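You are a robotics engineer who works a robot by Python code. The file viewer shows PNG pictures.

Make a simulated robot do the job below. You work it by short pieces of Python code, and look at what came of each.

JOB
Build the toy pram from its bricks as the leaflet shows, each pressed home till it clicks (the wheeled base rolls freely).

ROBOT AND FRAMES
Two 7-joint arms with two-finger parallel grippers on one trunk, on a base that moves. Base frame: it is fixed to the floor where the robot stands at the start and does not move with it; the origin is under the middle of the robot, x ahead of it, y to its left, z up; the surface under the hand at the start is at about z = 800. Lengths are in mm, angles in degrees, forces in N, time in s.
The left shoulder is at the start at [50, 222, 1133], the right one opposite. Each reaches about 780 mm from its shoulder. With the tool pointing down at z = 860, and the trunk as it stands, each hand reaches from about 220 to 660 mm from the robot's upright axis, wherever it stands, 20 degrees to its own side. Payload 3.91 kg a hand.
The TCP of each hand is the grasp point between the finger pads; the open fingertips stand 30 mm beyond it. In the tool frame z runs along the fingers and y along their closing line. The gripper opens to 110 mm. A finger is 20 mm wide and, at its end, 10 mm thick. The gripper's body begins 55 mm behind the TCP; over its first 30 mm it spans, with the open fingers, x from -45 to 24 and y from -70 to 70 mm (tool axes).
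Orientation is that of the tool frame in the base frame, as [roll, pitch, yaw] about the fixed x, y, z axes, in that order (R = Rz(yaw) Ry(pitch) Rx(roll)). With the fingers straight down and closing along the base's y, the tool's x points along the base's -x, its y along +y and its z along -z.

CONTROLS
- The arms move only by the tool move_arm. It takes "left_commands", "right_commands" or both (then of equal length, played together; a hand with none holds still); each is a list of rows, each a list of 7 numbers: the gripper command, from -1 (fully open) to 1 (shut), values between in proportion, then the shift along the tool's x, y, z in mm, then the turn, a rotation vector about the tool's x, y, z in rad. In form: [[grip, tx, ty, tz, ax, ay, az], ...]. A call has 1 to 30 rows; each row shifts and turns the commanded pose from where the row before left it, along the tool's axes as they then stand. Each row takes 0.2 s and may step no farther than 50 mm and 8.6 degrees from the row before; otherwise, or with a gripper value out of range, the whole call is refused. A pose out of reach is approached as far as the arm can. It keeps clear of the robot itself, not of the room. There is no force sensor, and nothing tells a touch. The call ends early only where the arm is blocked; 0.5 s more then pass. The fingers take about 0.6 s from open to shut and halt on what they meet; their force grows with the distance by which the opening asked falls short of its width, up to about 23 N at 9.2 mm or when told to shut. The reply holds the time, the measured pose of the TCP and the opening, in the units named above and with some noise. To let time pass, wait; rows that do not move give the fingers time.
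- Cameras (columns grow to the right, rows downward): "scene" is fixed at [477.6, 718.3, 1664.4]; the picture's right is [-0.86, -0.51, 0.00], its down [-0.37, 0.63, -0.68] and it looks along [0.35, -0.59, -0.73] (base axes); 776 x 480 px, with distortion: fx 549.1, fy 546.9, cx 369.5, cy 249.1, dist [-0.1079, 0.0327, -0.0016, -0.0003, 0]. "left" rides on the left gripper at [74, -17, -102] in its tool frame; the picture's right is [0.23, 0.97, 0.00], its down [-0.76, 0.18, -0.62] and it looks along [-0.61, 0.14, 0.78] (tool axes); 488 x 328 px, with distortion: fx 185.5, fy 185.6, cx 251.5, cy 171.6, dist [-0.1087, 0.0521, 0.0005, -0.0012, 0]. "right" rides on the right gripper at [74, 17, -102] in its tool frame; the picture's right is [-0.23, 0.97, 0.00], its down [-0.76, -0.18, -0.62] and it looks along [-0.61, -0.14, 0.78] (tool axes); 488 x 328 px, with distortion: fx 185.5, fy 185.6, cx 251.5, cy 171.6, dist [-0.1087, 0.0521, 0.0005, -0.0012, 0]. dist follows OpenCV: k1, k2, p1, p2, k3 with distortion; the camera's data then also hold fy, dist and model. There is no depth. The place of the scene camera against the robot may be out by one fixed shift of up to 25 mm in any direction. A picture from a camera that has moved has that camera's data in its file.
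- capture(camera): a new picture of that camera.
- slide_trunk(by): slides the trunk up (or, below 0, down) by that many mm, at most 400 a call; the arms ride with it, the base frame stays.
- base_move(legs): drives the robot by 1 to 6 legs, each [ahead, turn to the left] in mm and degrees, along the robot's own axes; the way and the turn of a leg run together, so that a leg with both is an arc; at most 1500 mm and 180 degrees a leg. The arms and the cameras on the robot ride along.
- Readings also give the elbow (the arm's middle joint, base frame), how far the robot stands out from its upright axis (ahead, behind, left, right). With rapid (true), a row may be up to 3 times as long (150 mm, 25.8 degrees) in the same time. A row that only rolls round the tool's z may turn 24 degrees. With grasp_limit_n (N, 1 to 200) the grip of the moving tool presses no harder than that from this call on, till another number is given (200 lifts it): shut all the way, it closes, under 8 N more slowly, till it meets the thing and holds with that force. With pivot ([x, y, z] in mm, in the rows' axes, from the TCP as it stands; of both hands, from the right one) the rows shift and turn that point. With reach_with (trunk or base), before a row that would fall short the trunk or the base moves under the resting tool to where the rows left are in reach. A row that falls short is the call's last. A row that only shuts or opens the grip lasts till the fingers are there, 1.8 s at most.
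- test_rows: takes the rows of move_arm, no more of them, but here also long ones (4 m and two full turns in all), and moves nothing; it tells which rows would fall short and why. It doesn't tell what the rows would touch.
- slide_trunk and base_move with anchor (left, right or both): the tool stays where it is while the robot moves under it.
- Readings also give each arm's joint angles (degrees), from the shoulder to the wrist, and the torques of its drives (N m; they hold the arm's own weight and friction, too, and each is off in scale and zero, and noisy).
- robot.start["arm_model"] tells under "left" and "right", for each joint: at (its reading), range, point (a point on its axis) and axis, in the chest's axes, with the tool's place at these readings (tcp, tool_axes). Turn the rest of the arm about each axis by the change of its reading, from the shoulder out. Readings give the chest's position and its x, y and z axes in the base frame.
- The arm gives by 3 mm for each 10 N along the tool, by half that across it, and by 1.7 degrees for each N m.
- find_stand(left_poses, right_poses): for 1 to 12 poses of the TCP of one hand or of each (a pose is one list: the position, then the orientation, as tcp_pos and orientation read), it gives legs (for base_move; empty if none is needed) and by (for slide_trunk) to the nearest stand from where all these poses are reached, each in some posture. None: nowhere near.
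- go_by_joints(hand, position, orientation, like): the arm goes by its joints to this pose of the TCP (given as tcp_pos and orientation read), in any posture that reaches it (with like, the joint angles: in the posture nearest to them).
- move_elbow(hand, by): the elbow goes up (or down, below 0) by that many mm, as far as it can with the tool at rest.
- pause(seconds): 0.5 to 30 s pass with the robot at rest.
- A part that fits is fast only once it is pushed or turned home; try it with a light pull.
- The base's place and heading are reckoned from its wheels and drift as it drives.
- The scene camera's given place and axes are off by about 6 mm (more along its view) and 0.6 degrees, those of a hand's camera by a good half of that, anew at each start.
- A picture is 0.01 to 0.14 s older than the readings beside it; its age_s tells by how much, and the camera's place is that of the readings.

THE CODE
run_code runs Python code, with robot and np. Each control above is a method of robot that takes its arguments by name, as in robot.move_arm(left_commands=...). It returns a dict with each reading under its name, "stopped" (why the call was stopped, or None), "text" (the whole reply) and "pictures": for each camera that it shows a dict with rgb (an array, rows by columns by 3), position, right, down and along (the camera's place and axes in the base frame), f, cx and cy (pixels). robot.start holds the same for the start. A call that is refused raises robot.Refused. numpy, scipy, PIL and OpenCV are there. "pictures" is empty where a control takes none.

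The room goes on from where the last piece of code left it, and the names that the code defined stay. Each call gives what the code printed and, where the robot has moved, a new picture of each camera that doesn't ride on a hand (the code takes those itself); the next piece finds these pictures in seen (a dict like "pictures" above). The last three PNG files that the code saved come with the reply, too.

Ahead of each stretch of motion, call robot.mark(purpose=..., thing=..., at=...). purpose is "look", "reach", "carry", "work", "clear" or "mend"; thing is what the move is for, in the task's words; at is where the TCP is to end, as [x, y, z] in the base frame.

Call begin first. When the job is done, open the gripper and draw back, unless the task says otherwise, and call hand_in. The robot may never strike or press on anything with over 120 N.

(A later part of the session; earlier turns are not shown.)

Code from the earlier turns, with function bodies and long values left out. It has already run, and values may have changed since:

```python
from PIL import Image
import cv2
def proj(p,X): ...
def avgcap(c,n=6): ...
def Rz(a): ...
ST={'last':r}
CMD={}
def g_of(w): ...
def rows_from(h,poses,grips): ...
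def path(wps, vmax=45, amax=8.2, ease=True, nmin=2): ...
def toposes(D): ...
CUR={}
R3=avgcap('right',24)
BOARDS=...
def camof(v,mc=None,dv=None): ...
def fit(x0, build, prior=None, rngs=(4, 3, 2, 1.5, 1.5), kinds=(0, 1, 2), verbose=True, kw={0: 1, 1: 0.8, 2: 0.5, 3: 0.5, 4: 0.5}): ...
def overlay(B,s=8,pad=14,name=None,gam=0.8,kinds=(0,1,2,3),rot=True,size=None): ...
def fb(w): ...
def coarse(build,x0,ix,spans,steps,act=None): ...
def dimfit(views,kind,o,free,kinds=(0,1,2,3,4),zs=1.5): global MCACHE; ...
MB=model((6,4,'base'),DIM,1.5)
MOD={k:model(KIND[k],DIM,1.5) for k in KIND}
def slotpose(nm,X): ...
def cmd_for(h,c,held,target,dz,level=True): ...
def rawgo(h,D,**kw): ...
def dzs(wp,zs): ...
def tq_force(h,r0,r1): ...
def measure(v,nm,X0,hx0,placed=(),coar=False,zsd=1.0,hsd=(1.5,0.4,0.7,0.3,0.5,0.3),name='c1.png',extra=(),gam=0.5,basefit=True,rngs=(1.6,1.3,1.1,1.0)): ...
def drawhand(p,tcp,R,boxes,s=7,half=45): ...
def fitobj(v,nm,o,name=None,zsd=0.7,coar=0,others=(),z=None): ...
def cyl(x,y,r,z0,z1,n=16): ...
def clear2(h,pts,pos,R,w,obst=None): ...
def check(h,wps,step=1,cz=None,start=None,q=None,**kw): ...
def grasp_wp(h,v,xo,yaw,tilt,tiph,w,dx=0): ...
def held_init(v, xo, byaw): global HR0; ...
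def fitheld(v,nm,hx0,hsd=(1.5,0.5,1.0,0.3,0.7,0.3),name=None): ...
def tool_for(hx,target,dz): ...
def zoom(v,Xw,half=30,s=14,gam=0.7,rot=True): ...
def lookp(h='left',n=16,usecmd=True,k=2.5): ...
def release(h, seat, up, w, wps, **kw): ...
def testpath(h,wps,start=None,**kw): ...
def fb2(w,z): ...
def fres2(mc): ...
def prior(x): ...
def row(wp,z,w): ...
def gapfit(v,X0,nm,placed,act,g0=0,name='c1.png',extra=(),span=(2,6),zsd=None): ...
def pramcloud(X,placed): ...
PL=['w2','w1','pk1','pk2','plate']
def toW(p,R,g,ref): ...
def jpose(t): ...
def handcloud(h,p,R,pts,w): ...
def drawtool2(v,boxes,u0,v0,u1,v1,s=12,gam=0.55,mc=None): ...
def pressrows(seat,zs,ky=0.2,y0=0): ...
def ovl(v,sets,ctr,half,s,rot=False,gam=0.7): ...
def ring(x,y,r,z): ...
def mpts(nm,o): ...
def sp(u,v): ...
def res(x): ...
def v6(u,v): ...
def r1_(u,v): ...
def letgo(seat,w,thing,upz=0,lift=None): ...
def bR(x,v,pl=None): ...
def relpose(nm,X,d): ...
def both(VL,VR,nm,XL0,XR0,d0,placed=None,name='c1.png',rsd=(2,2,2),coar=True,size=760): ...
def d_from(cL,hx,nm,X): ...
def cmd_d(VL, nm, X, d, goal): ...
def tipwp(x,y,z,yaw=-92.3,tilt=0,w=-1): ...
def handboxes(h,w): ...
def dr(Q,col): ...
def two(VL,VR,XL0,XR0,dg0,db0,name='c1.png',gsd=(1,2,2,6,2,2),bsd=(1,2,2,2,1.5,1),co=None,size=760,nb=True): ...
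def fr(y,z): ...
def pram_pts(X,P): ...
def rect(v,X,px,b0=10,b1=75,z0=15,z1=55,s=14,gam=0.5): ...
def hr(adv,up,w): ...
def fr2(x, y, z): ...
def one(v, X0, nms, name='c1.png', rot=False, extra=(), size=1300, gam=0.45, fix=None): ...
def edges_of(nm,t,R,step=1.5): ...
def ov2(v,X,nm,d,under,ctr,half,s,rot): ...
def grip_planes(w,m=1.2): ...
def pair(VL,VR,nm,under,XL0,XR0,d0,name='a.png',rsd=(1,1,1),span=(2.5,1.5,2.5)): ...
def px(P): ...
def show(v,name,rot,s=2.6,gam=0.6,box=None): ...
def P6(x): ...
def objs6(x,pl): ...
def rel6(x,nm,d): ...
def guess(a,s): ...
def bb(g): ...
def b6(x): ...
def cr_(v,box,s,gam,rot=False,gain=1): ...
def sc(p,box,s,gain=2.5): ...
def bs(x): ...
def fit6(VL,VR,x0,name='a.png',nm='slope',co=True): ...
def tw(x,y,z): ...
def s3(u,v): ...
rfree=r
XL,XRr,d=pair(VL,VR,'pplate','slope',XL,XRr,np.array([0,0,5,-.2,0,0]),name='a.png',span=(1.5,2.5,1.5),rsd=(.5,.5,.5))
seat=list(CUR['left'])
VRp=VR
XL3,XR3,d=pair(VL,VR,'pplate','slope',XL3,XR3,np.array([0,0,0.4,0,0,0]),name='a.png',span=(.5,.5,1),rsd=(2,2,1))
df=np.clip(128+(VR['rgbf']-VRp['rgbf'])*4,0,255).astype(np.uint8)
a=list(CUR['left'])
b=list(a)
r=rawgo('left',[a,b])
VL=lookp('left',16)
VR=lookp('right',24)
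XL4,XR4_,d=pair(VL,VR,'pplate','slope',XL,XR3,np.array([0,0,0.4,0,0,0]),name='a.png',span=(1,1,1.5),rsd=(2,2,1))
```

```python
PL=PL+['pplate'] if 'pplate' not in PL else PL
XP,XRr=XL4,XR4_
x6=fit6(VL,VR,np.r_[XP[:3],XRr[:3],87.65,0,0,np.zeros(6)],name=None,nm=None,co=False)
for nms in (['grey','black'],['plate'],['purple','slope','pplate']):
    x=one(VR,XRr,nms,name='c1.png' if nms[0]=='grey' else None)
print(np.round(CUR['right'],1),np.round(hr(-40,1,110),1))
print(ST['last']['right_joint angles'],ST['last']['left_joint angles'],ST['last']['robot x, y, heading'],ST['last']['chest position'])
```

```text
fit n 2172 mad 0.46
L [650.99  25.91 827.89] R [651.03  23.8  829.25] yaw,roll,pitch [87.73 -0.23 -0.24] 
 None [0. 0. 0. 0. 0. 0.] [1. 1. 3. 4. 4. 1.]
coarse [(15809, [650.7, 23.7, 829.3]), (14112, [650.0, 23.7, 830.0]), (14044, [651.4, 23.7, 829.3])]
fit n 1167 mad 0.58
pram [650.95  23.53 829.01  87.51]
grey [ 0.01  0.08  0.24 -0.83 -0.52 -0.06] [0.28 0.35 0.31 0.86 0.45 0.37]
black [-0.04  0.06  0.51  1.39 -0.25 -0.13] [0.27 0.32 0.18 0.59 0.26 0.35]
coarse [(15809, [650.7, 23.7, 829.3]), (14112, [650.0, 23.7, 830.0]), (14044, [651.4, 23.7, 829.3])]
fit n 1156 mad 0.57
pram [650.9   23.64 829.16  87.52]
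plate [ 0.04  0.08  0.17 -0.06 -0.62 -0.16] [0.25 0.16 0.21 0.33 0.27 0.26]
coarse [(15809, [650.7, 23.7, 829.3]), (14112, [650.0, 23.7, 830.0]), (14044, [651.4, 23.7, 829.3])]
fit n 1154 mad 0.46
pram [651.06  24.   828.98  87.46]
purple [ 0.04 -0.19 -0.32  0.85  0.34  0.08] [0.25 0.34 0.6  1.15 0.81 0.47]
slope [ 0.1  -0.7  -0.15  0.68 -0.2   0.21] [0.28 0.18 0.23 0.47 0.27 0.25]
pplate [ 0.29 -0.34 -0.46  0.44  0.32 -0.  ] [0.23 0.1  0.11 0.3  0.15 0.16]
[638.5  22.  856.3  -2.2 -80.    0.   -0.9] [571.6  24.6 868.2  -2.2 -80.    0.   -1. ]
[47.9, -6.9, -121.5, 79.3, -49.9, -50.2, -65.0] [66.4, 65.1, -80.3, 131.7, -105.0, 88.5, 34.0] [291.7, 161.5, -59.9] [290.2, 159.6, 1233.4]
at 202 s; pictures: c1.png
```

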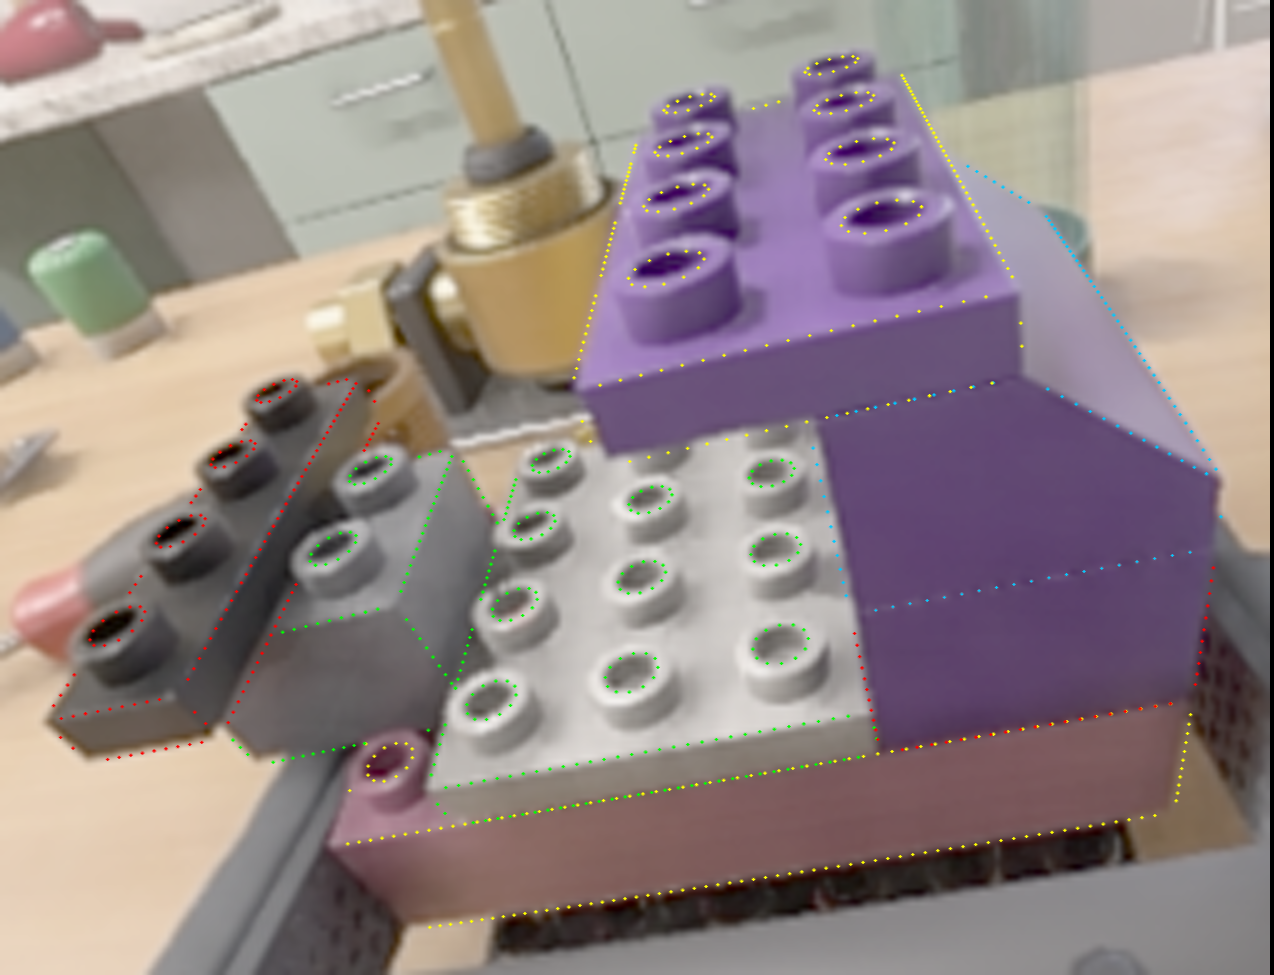

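```python
wr=[hr(10,0.8,110),hr(-45,0.8,110),hr(-85,14,110)]
check('right',wr,vmax=30)
testpath('right',wr,vmax=30)
l=list(CUR['left']);l1=list(l);l1[2]+=45;l1[6]=-1;l2=list(l1);l2[2]+=45;l2[1]+=25;l2[0]+=0
wl=[l1,l2]
check('left',wl,vmax=30);testpath('left',wl,vmax=30)
```

```text
[624.  23. 859.  -2. -80.] [  48.   -5. -122.   83.  -51.  -52.  -66.] e 0.0 elb [ 264. -158. 1027.] [('RH', -31), ('PRAM', 1)]
[595.  24. 863.  -2. -80.] [  48.   -1. -124.   90.  -51.  -56.  -68.] e 0.0 elb [ 247. -170. 1026.] [('RH', -11), ('PRAM', 6)]
[566.  25. 869.  -2. -80.] [  48.    3. -125.   96.  -52.  -59.  -70.] e 0.0 elb [ 230. -181. 1026.] [('RH', 0), ('PRAM', 23)]
[540.  26. 881.  -2. -80.] [  49.    7. -126.  103.  -53.  -62.  -72.] e 0.0 elb [ 214. -192. 1029.] [('RH', 0), ('PRAM', 48)]
[527.  26. 889.  -2. -80.] [  49.    9. -127.  107.  -53.  -63.  -74.] e 0.0 elb [ 207. -198. 1031.] [('RH', 0), ('PRAM', 60)]
5 every row is in reach
[649.   3. 984. -92.   1.] [  68.   66.  -79.  132. -103.   90.   34.] e 0.0 elb [ 801.  246. 1184.] [('RH', 20), ('PRAM', 49)]
[ 649.    3. 1009.  -92.    1.] [ 71.  66. -77. 133. -99.  93.  34.] e 0.0 elb [ 802.  245. 1192.] [('RH', 22), ('PRAM', 73)]
[ 649.    7. 1033.  -92.    1.] [ 74.  67. -75. 135. -94.  95.  34.] e 0.0 elb [ 803.  247. 1200.] [('RH', 38), ('PRAM', 96)]
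[ 649.   20. 1053.  -92.    1.] [ 76.  69. -72. 137. -90.  97.  35.] e 0.0 elb [ 803.  260. 1209.] [('RH', 56), ('PRAM', 116)]
[ 649.   28. 1062.  -92.    1.] [ 77.  71. -71. 138. -88.  98.  35.] e 0.0 elb [ 803.  267. 1214.] [('RH', 65), ('PRAM', 125)]
5 every row is in reach
at 202 s; pictures: scene
```

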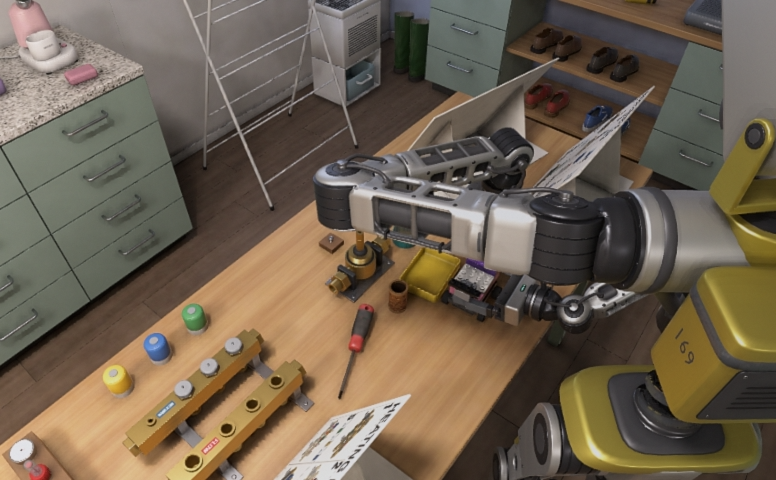

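```python
wr=[hr(10,0.8,110),hr(-45,0.8,110),hr(-75,35,110)]
Dr=np.array([hr(20,0.8,110),hr(-8,0.8,110),hr(-38,0.8,110),hr(-62,10,110),hr(-78,28,110),hr(-82,36,110)])
Dl=path([CUR['left']]+wl,vmax=24);print(len(Dr),len(Dl))
while len(Dl)<len(Dr): Dl=np.r_[Dl,Dl[-1:]]
while len(Dr)<len(Dl): Dr=np.r_[Dr,Dr[-1:]]
pr,gr=toposes(Dr);pl,gl=toposes(Dl)
rr=rows_from('right',pr,gr);rl=rows_from('left',pl,gl)
t=robot.test_rows(left_commands=rl,right_commands=rr);print(t['text'])
if 'every row is in reach' in t['text']:
    robot.mark(purpose='clear',thing='toy pram',at=[float(x) for x in Dr[-1][:3]])
    r=robot.move_arm(left_commands=rl,right_commands=rr);ST['last']=r
    CMD['right']=pr[-1];CUR['right']=list(Dr[-1]);CMD['left']=pl[-1];CUR['left']=list(Dl[-1])
    print(r['stopped'],r['right_tcp_pos'],r['left_tcp_pos'],r['right_grip_width'],r['left_grip_width'])
    VL=lookp('left',16);VR=lookp('right',24)
    show(VR,'b.png',False,3);show(VL,'c.png',True,3)
```

```text
6 6
every row is in reach
None [532.9, 25.6, 912.6] [649.9, 24.9, 1062.1] 109.9 110.1
at 203 s; pictures: scene, b.png, c.png
```

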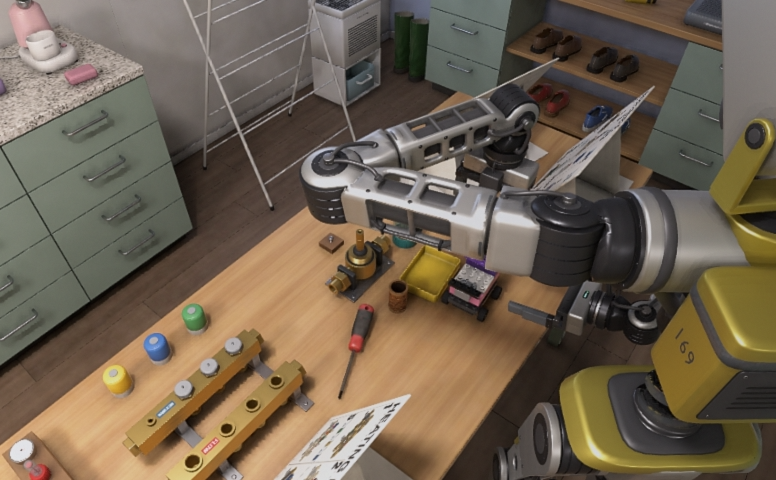

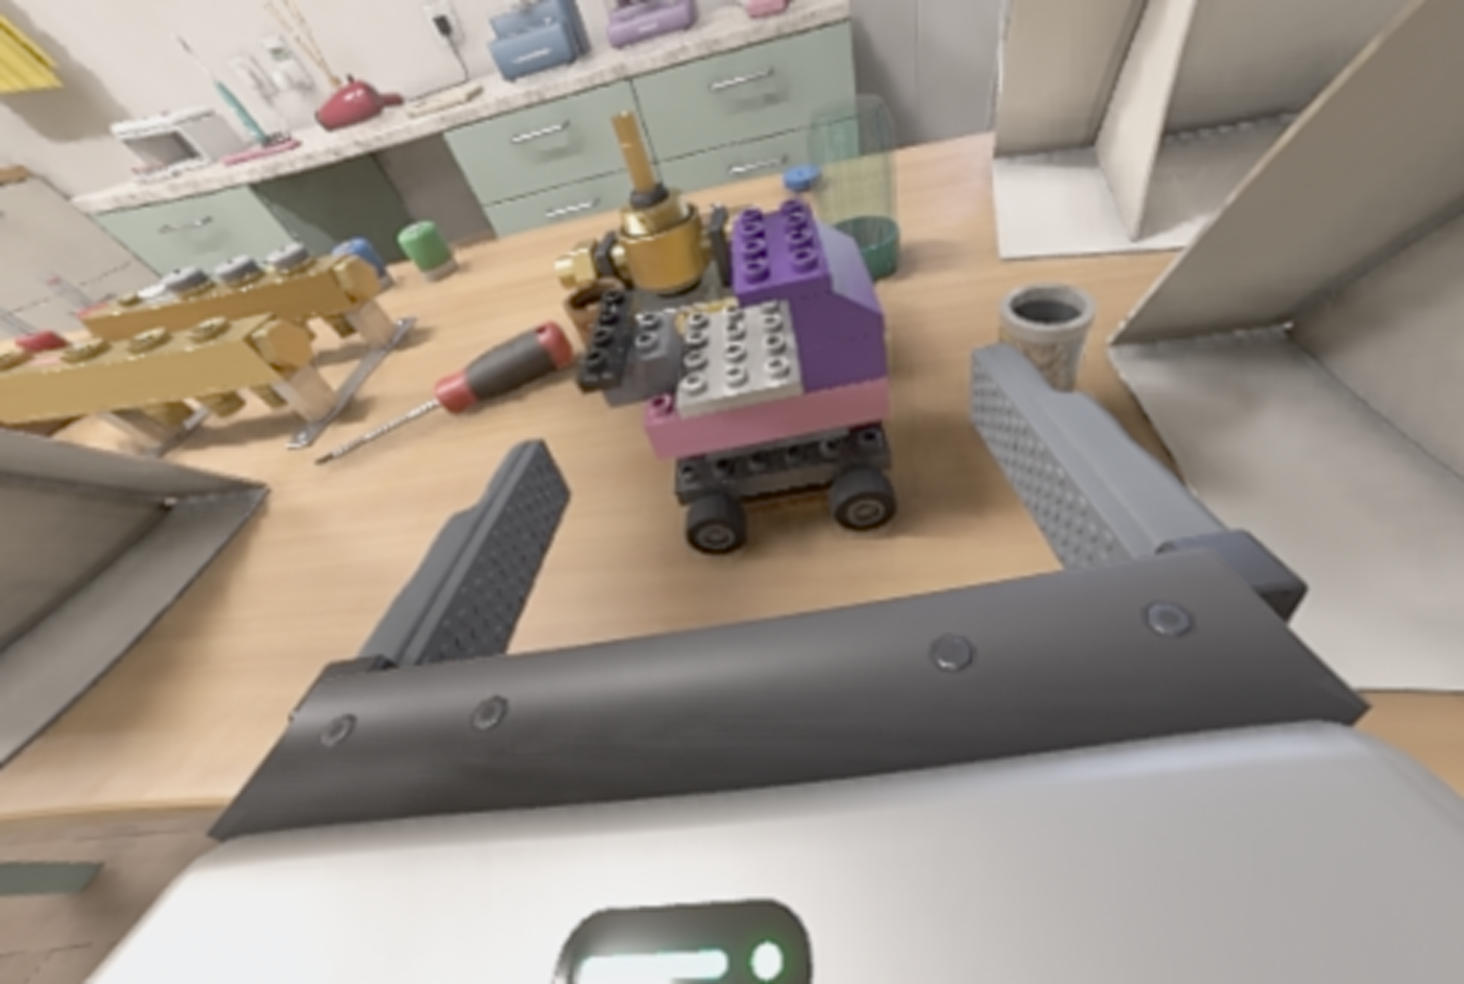

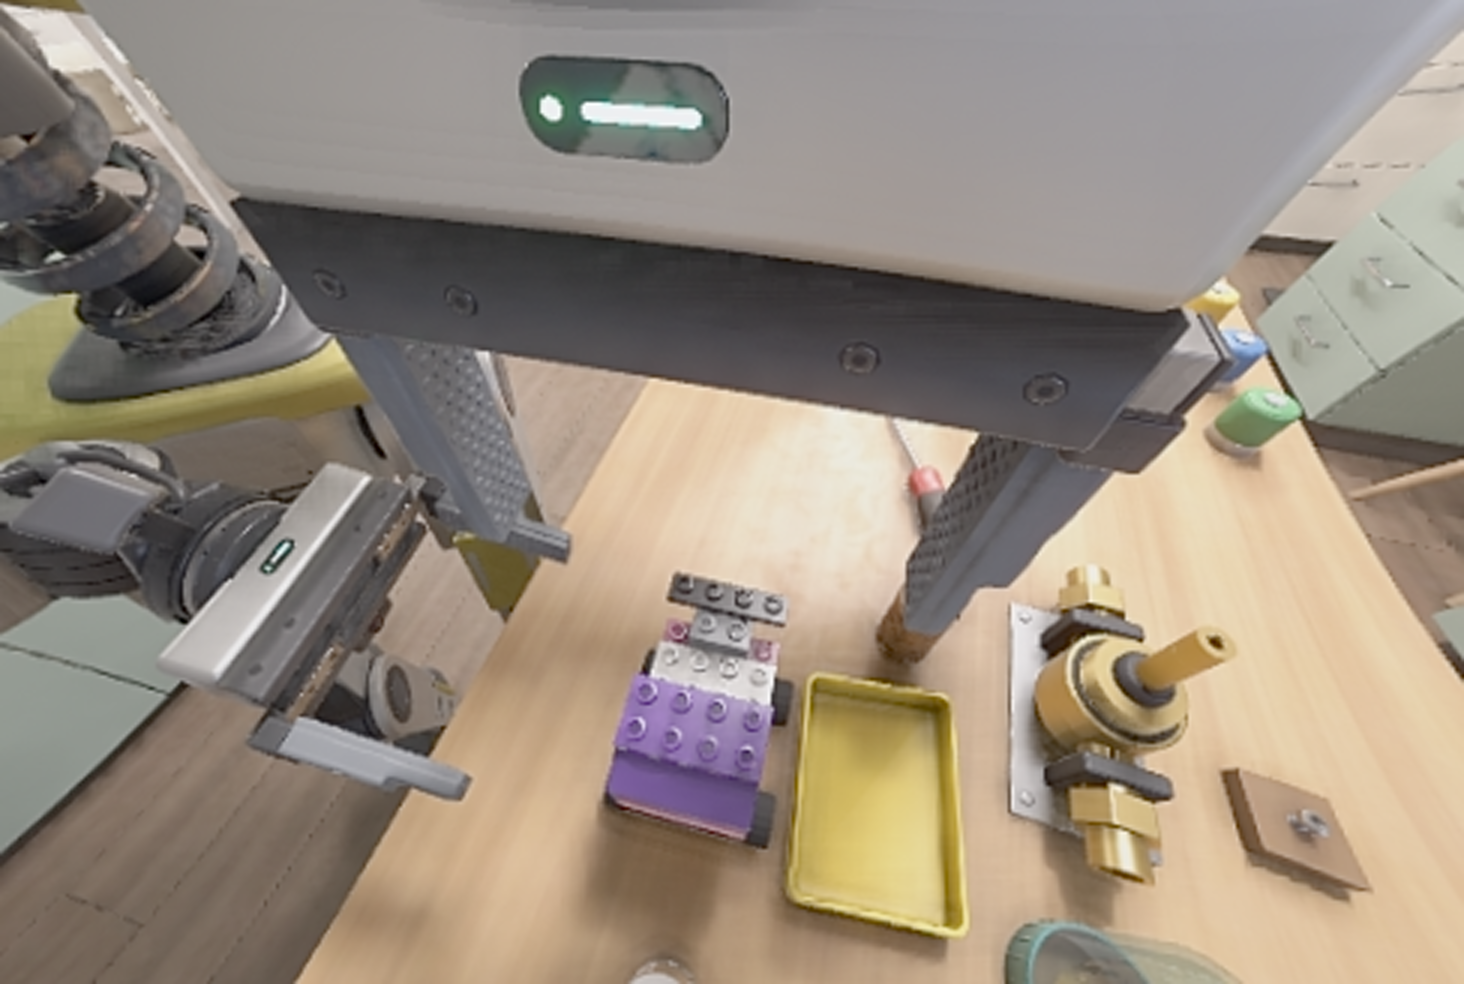

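```python
def build(x):
    X=x[:4];Xb=np.r_[X[:3]+x[4:7],X[3]]
    objs=[(MB,Xb[:3]-[0,0,10],Rz(X[3]))]+[(MOD[p],)+slotpose(p,X) for p in PL]
    return [(VR,camof(VR),objs,list(range(0,len(objs))),())]
x0=coarse(build,np.r_[XRr,0,0,0],[0,1,2],[2,3,3],[1,1,1],act=list(range(1,len(PL)+1)))
x,sd=fit(x0,build,lambda x:x[4:7]/np.array([0.3,1,3]),rngs=(1.6,1.3,1.1,1.0));print(x.round(2),sd.round(2))
overlay(build(x),size=1100,name='a.png',kinds=(0,1,2,4),gam=0.45,rot=False,pad=10)
u=proj(camof(VR),np.array(XRr[:3])+[0,0,25]).astype(int)
show(VR,'b.png',False,8,gam=0.42,box=(u[0]-70,u[1]-70,u[0]+70,u[1]+65))
import os,glob
print(sorted(glob.glob('*.png'),key=os.path.getmtime))
for k in ['LB0','LT0','LT1','LB1','LC','BOARDS','RG','Z']:
    v=globals()[k];print(k,type(v),getattr(v,'shape',None),list(v.keys()) if isinstance(v,dict) else '')
```

```text
coarse [(10983, [652.7, 23.7, 829.3]), (10878, [650.7, 23.7, 830.3]), (10513, [651.7, 23.7, 830.3])]
fit n 1449 mad 0.43
[651.58  23.79 829.81  87.64   0.14   0.66   1.85] [0.24 0.06 0.14 0.13 0.28 0.21 0.33]
['scene.png', 'left.png', 'right.png', 'floor.png', 'floorL.png', 'topL.png', 'c3.png', 'top.png', 'c2.png', 'c1.png', 'c.png', 'a.png', 'b.png']
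LB0 <class 'numpy.ndarray'> (3,) 
LT0 <class 'numpy.ndarray'> (3,) 
LT1 <class 'numpy.ndarray'> (3,) 
LB1 <class 'numpy.ndarray'> (3,) 
LC <class 'numpy.ndarray'> (4, 3) 
BOARDS <class 'dict'> None ['valve', 'pram', 'heat']
RG <class 'numpy.ndarray'> (7, 2) 
Z <class 'dict'> None ['left', 'right']
at 203 s; pictures: a.png, b.png
```

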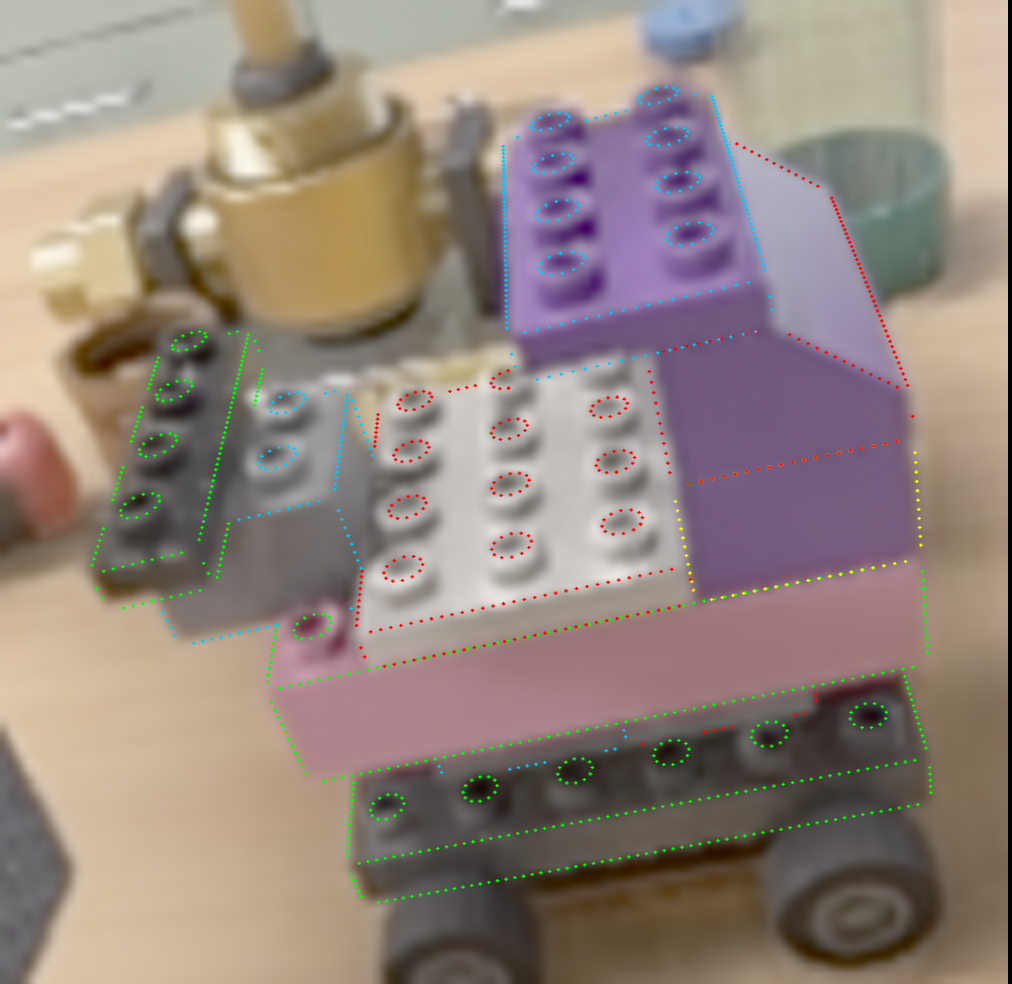

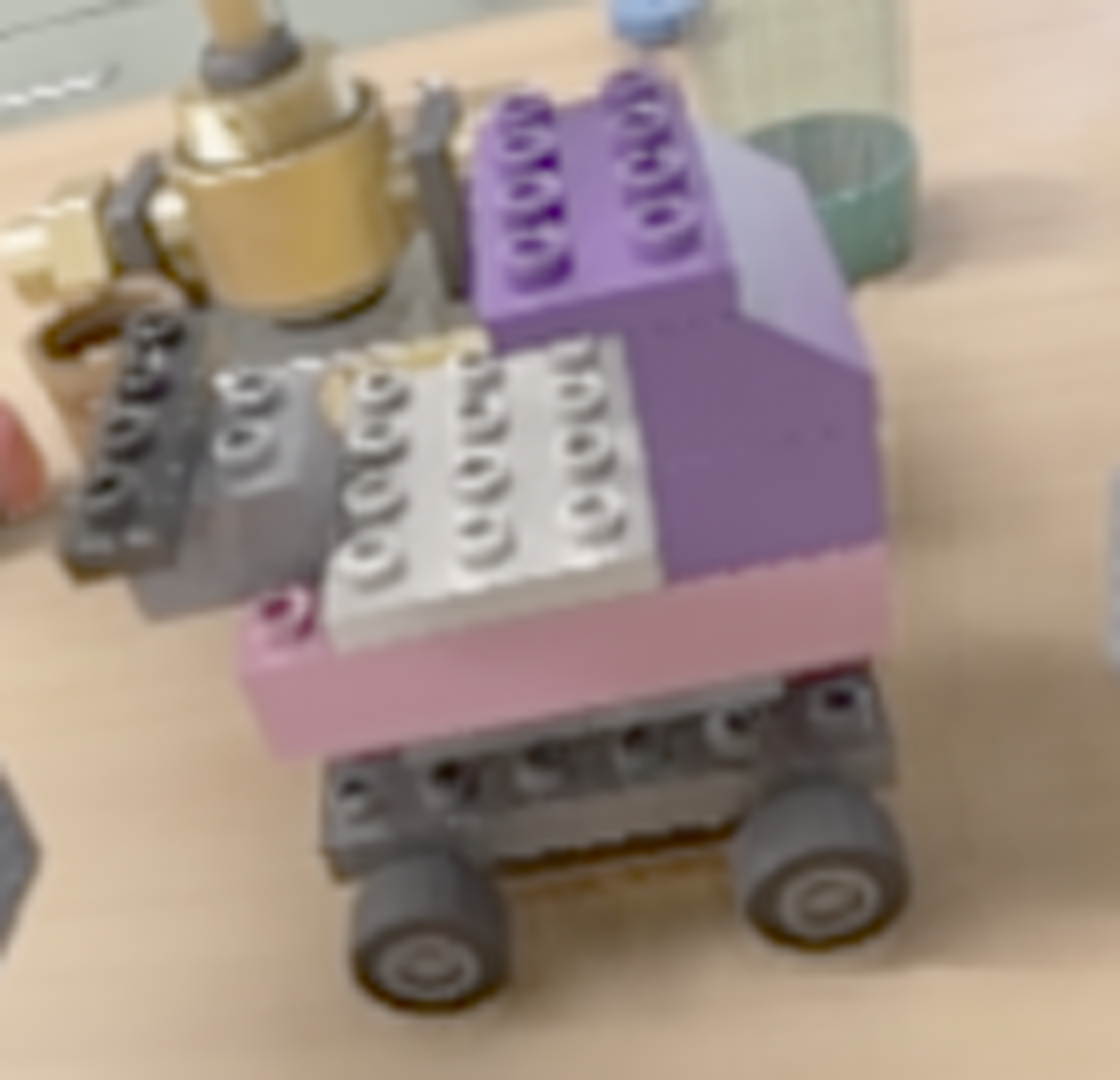

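```python
names=['L0','R0','L1','R1','L2','R2','L3','R3','R4','L5','R5','L6','L7','L8','V5','V6','V7','V8']
tiles=[]
for n in names:
    v=globals().get(n)
    if isinstance(v,dict) and 'rgb' in v:
        im=cv2.resize(v['rgb'],(366,246)).copy();cv2.putText(im,n,(5,22),0,0.8,(255,0,0),2);tiles.append(im)
while len(tiles)%4: tiles.append(np.zeros_like(tiles[0]))
Image.fromarray(np.vstack([np.hstack(tiles[i:i+4]) for i in range(0,len(tiles),4)])).save('a.png')
print(BOARDS['pram'])
```

```text
[[ 990. -213.  800.]
 [ 859. -168. 1060.]
 [ 719. -548. 1060.]
 [ 850. -593.  800.]]
at 203 s; pictures: a.png
```

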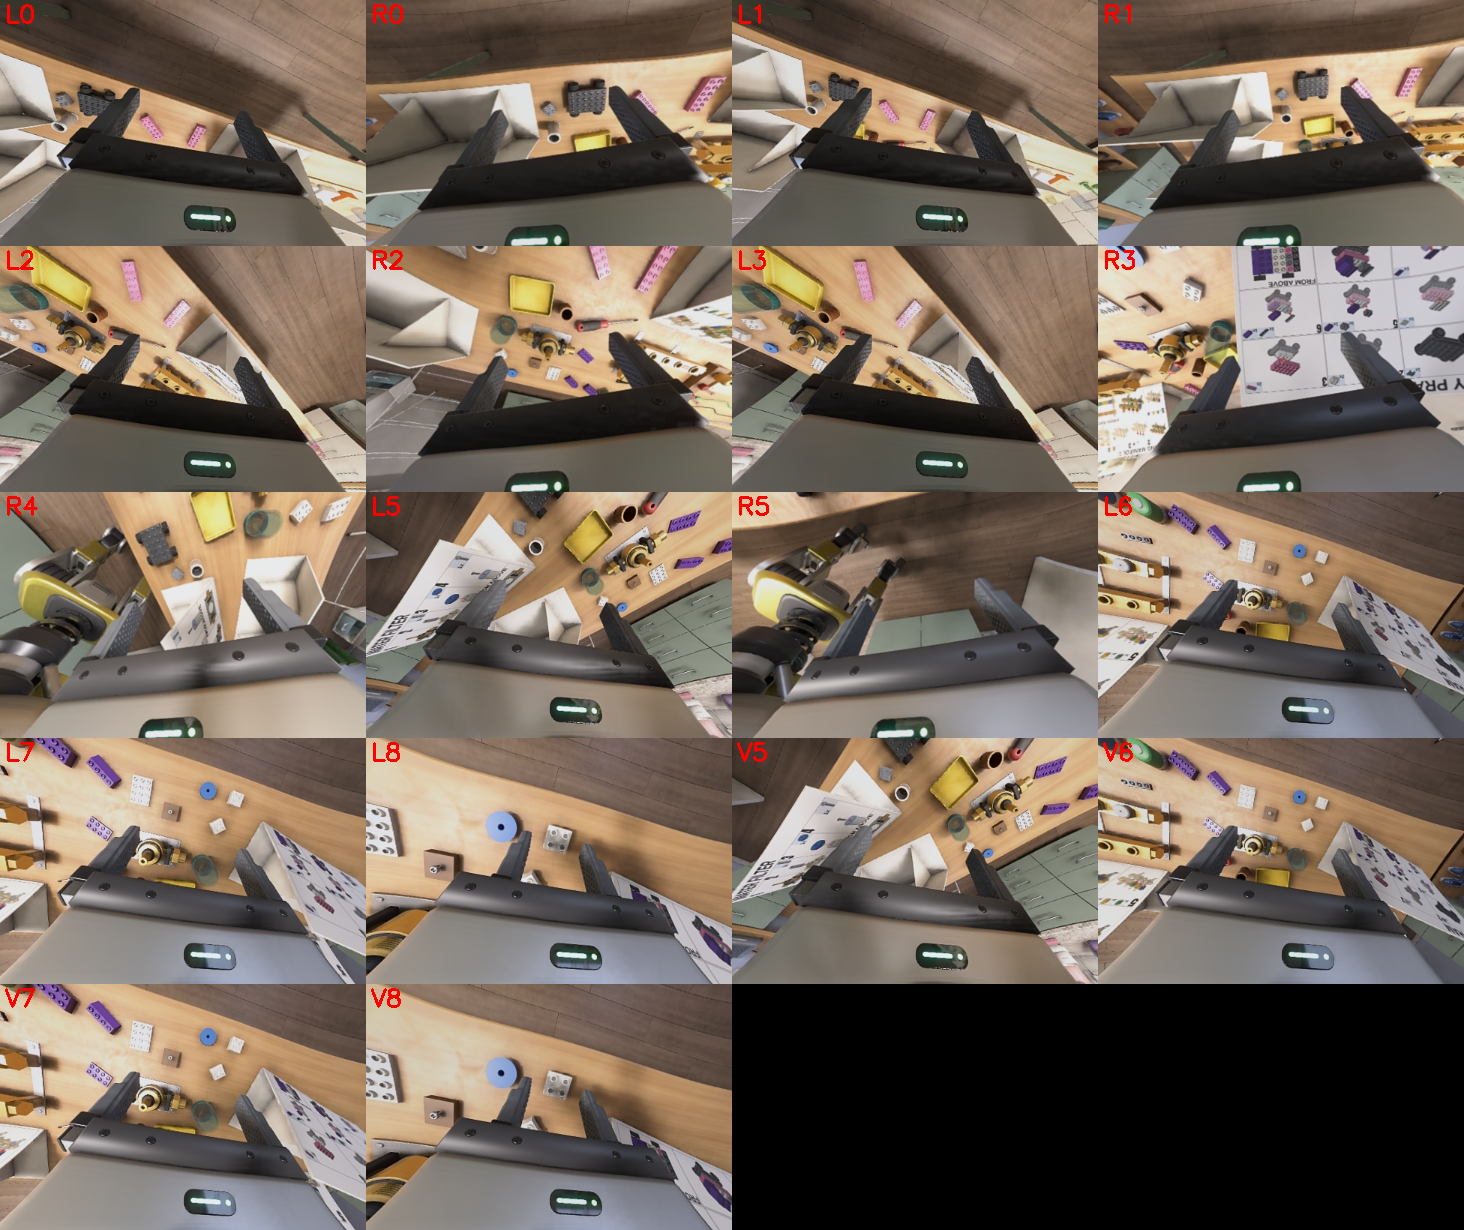

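```python
im=R3['rgb'][0:200,170:488][::-1,::-1]
Image.fromarray(cv2.resize(np.ascontiguousarray(im),None,fx=5,fy=5,interpolation=cv2.INTER_CUBIC)).save('a.png')
S=avgcap('scene',8);s0=robot.start['pictures']['scene']['rgb']
f=lambda a:cv2.resize(a[140:480,0:660],None,fx=2,fy=2,interpolation=cv2.INTER_CUBIC)
Image.fromarray(np.vstack([f(s0),f(S['rgb'])])).save('b.png')
```

```text
at 203 s; pictures: a.png, b.png
```

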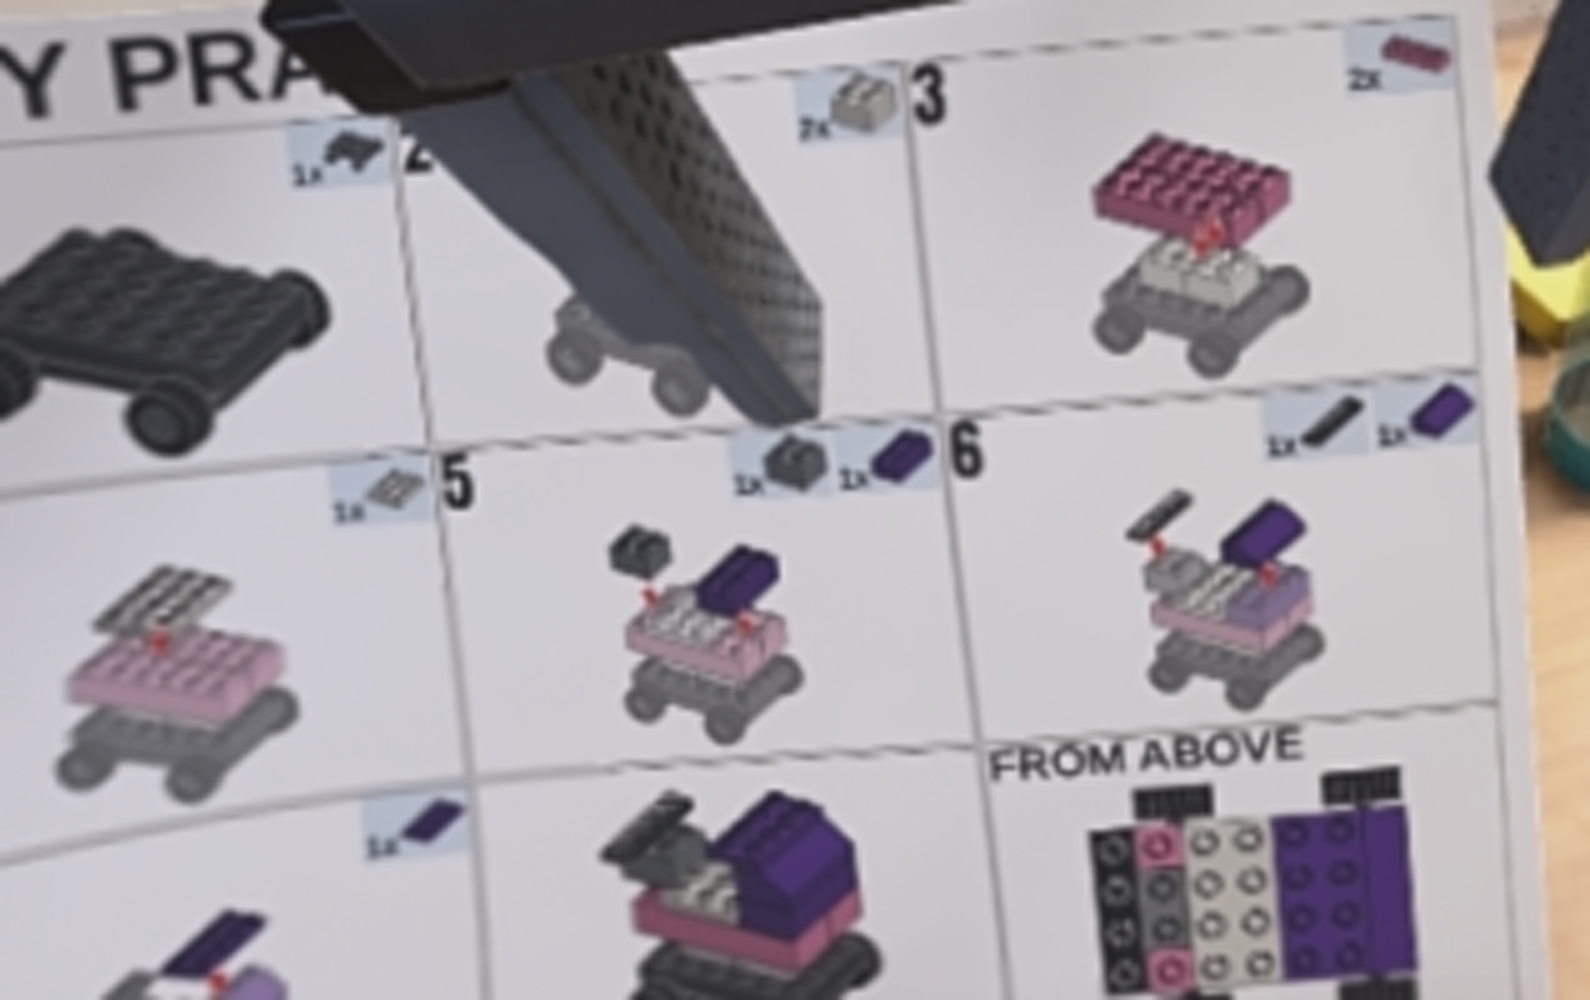

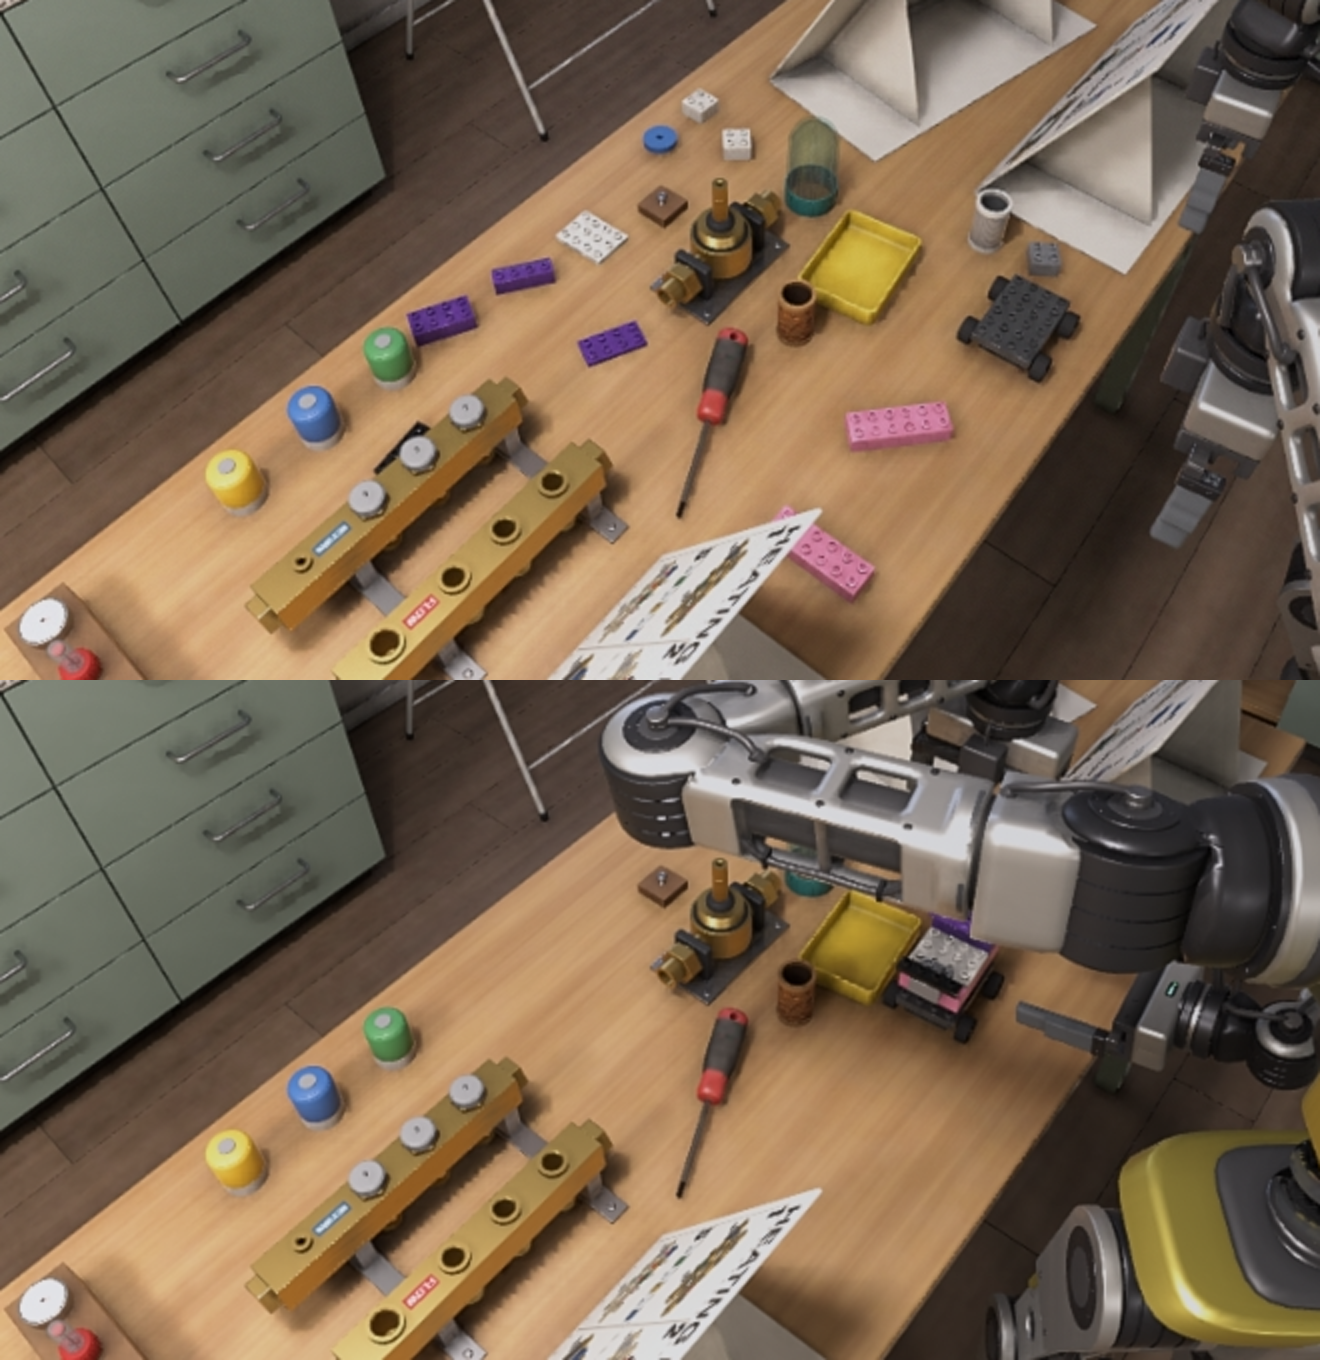

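Request:
hand_in()

```text
Handed in.
```

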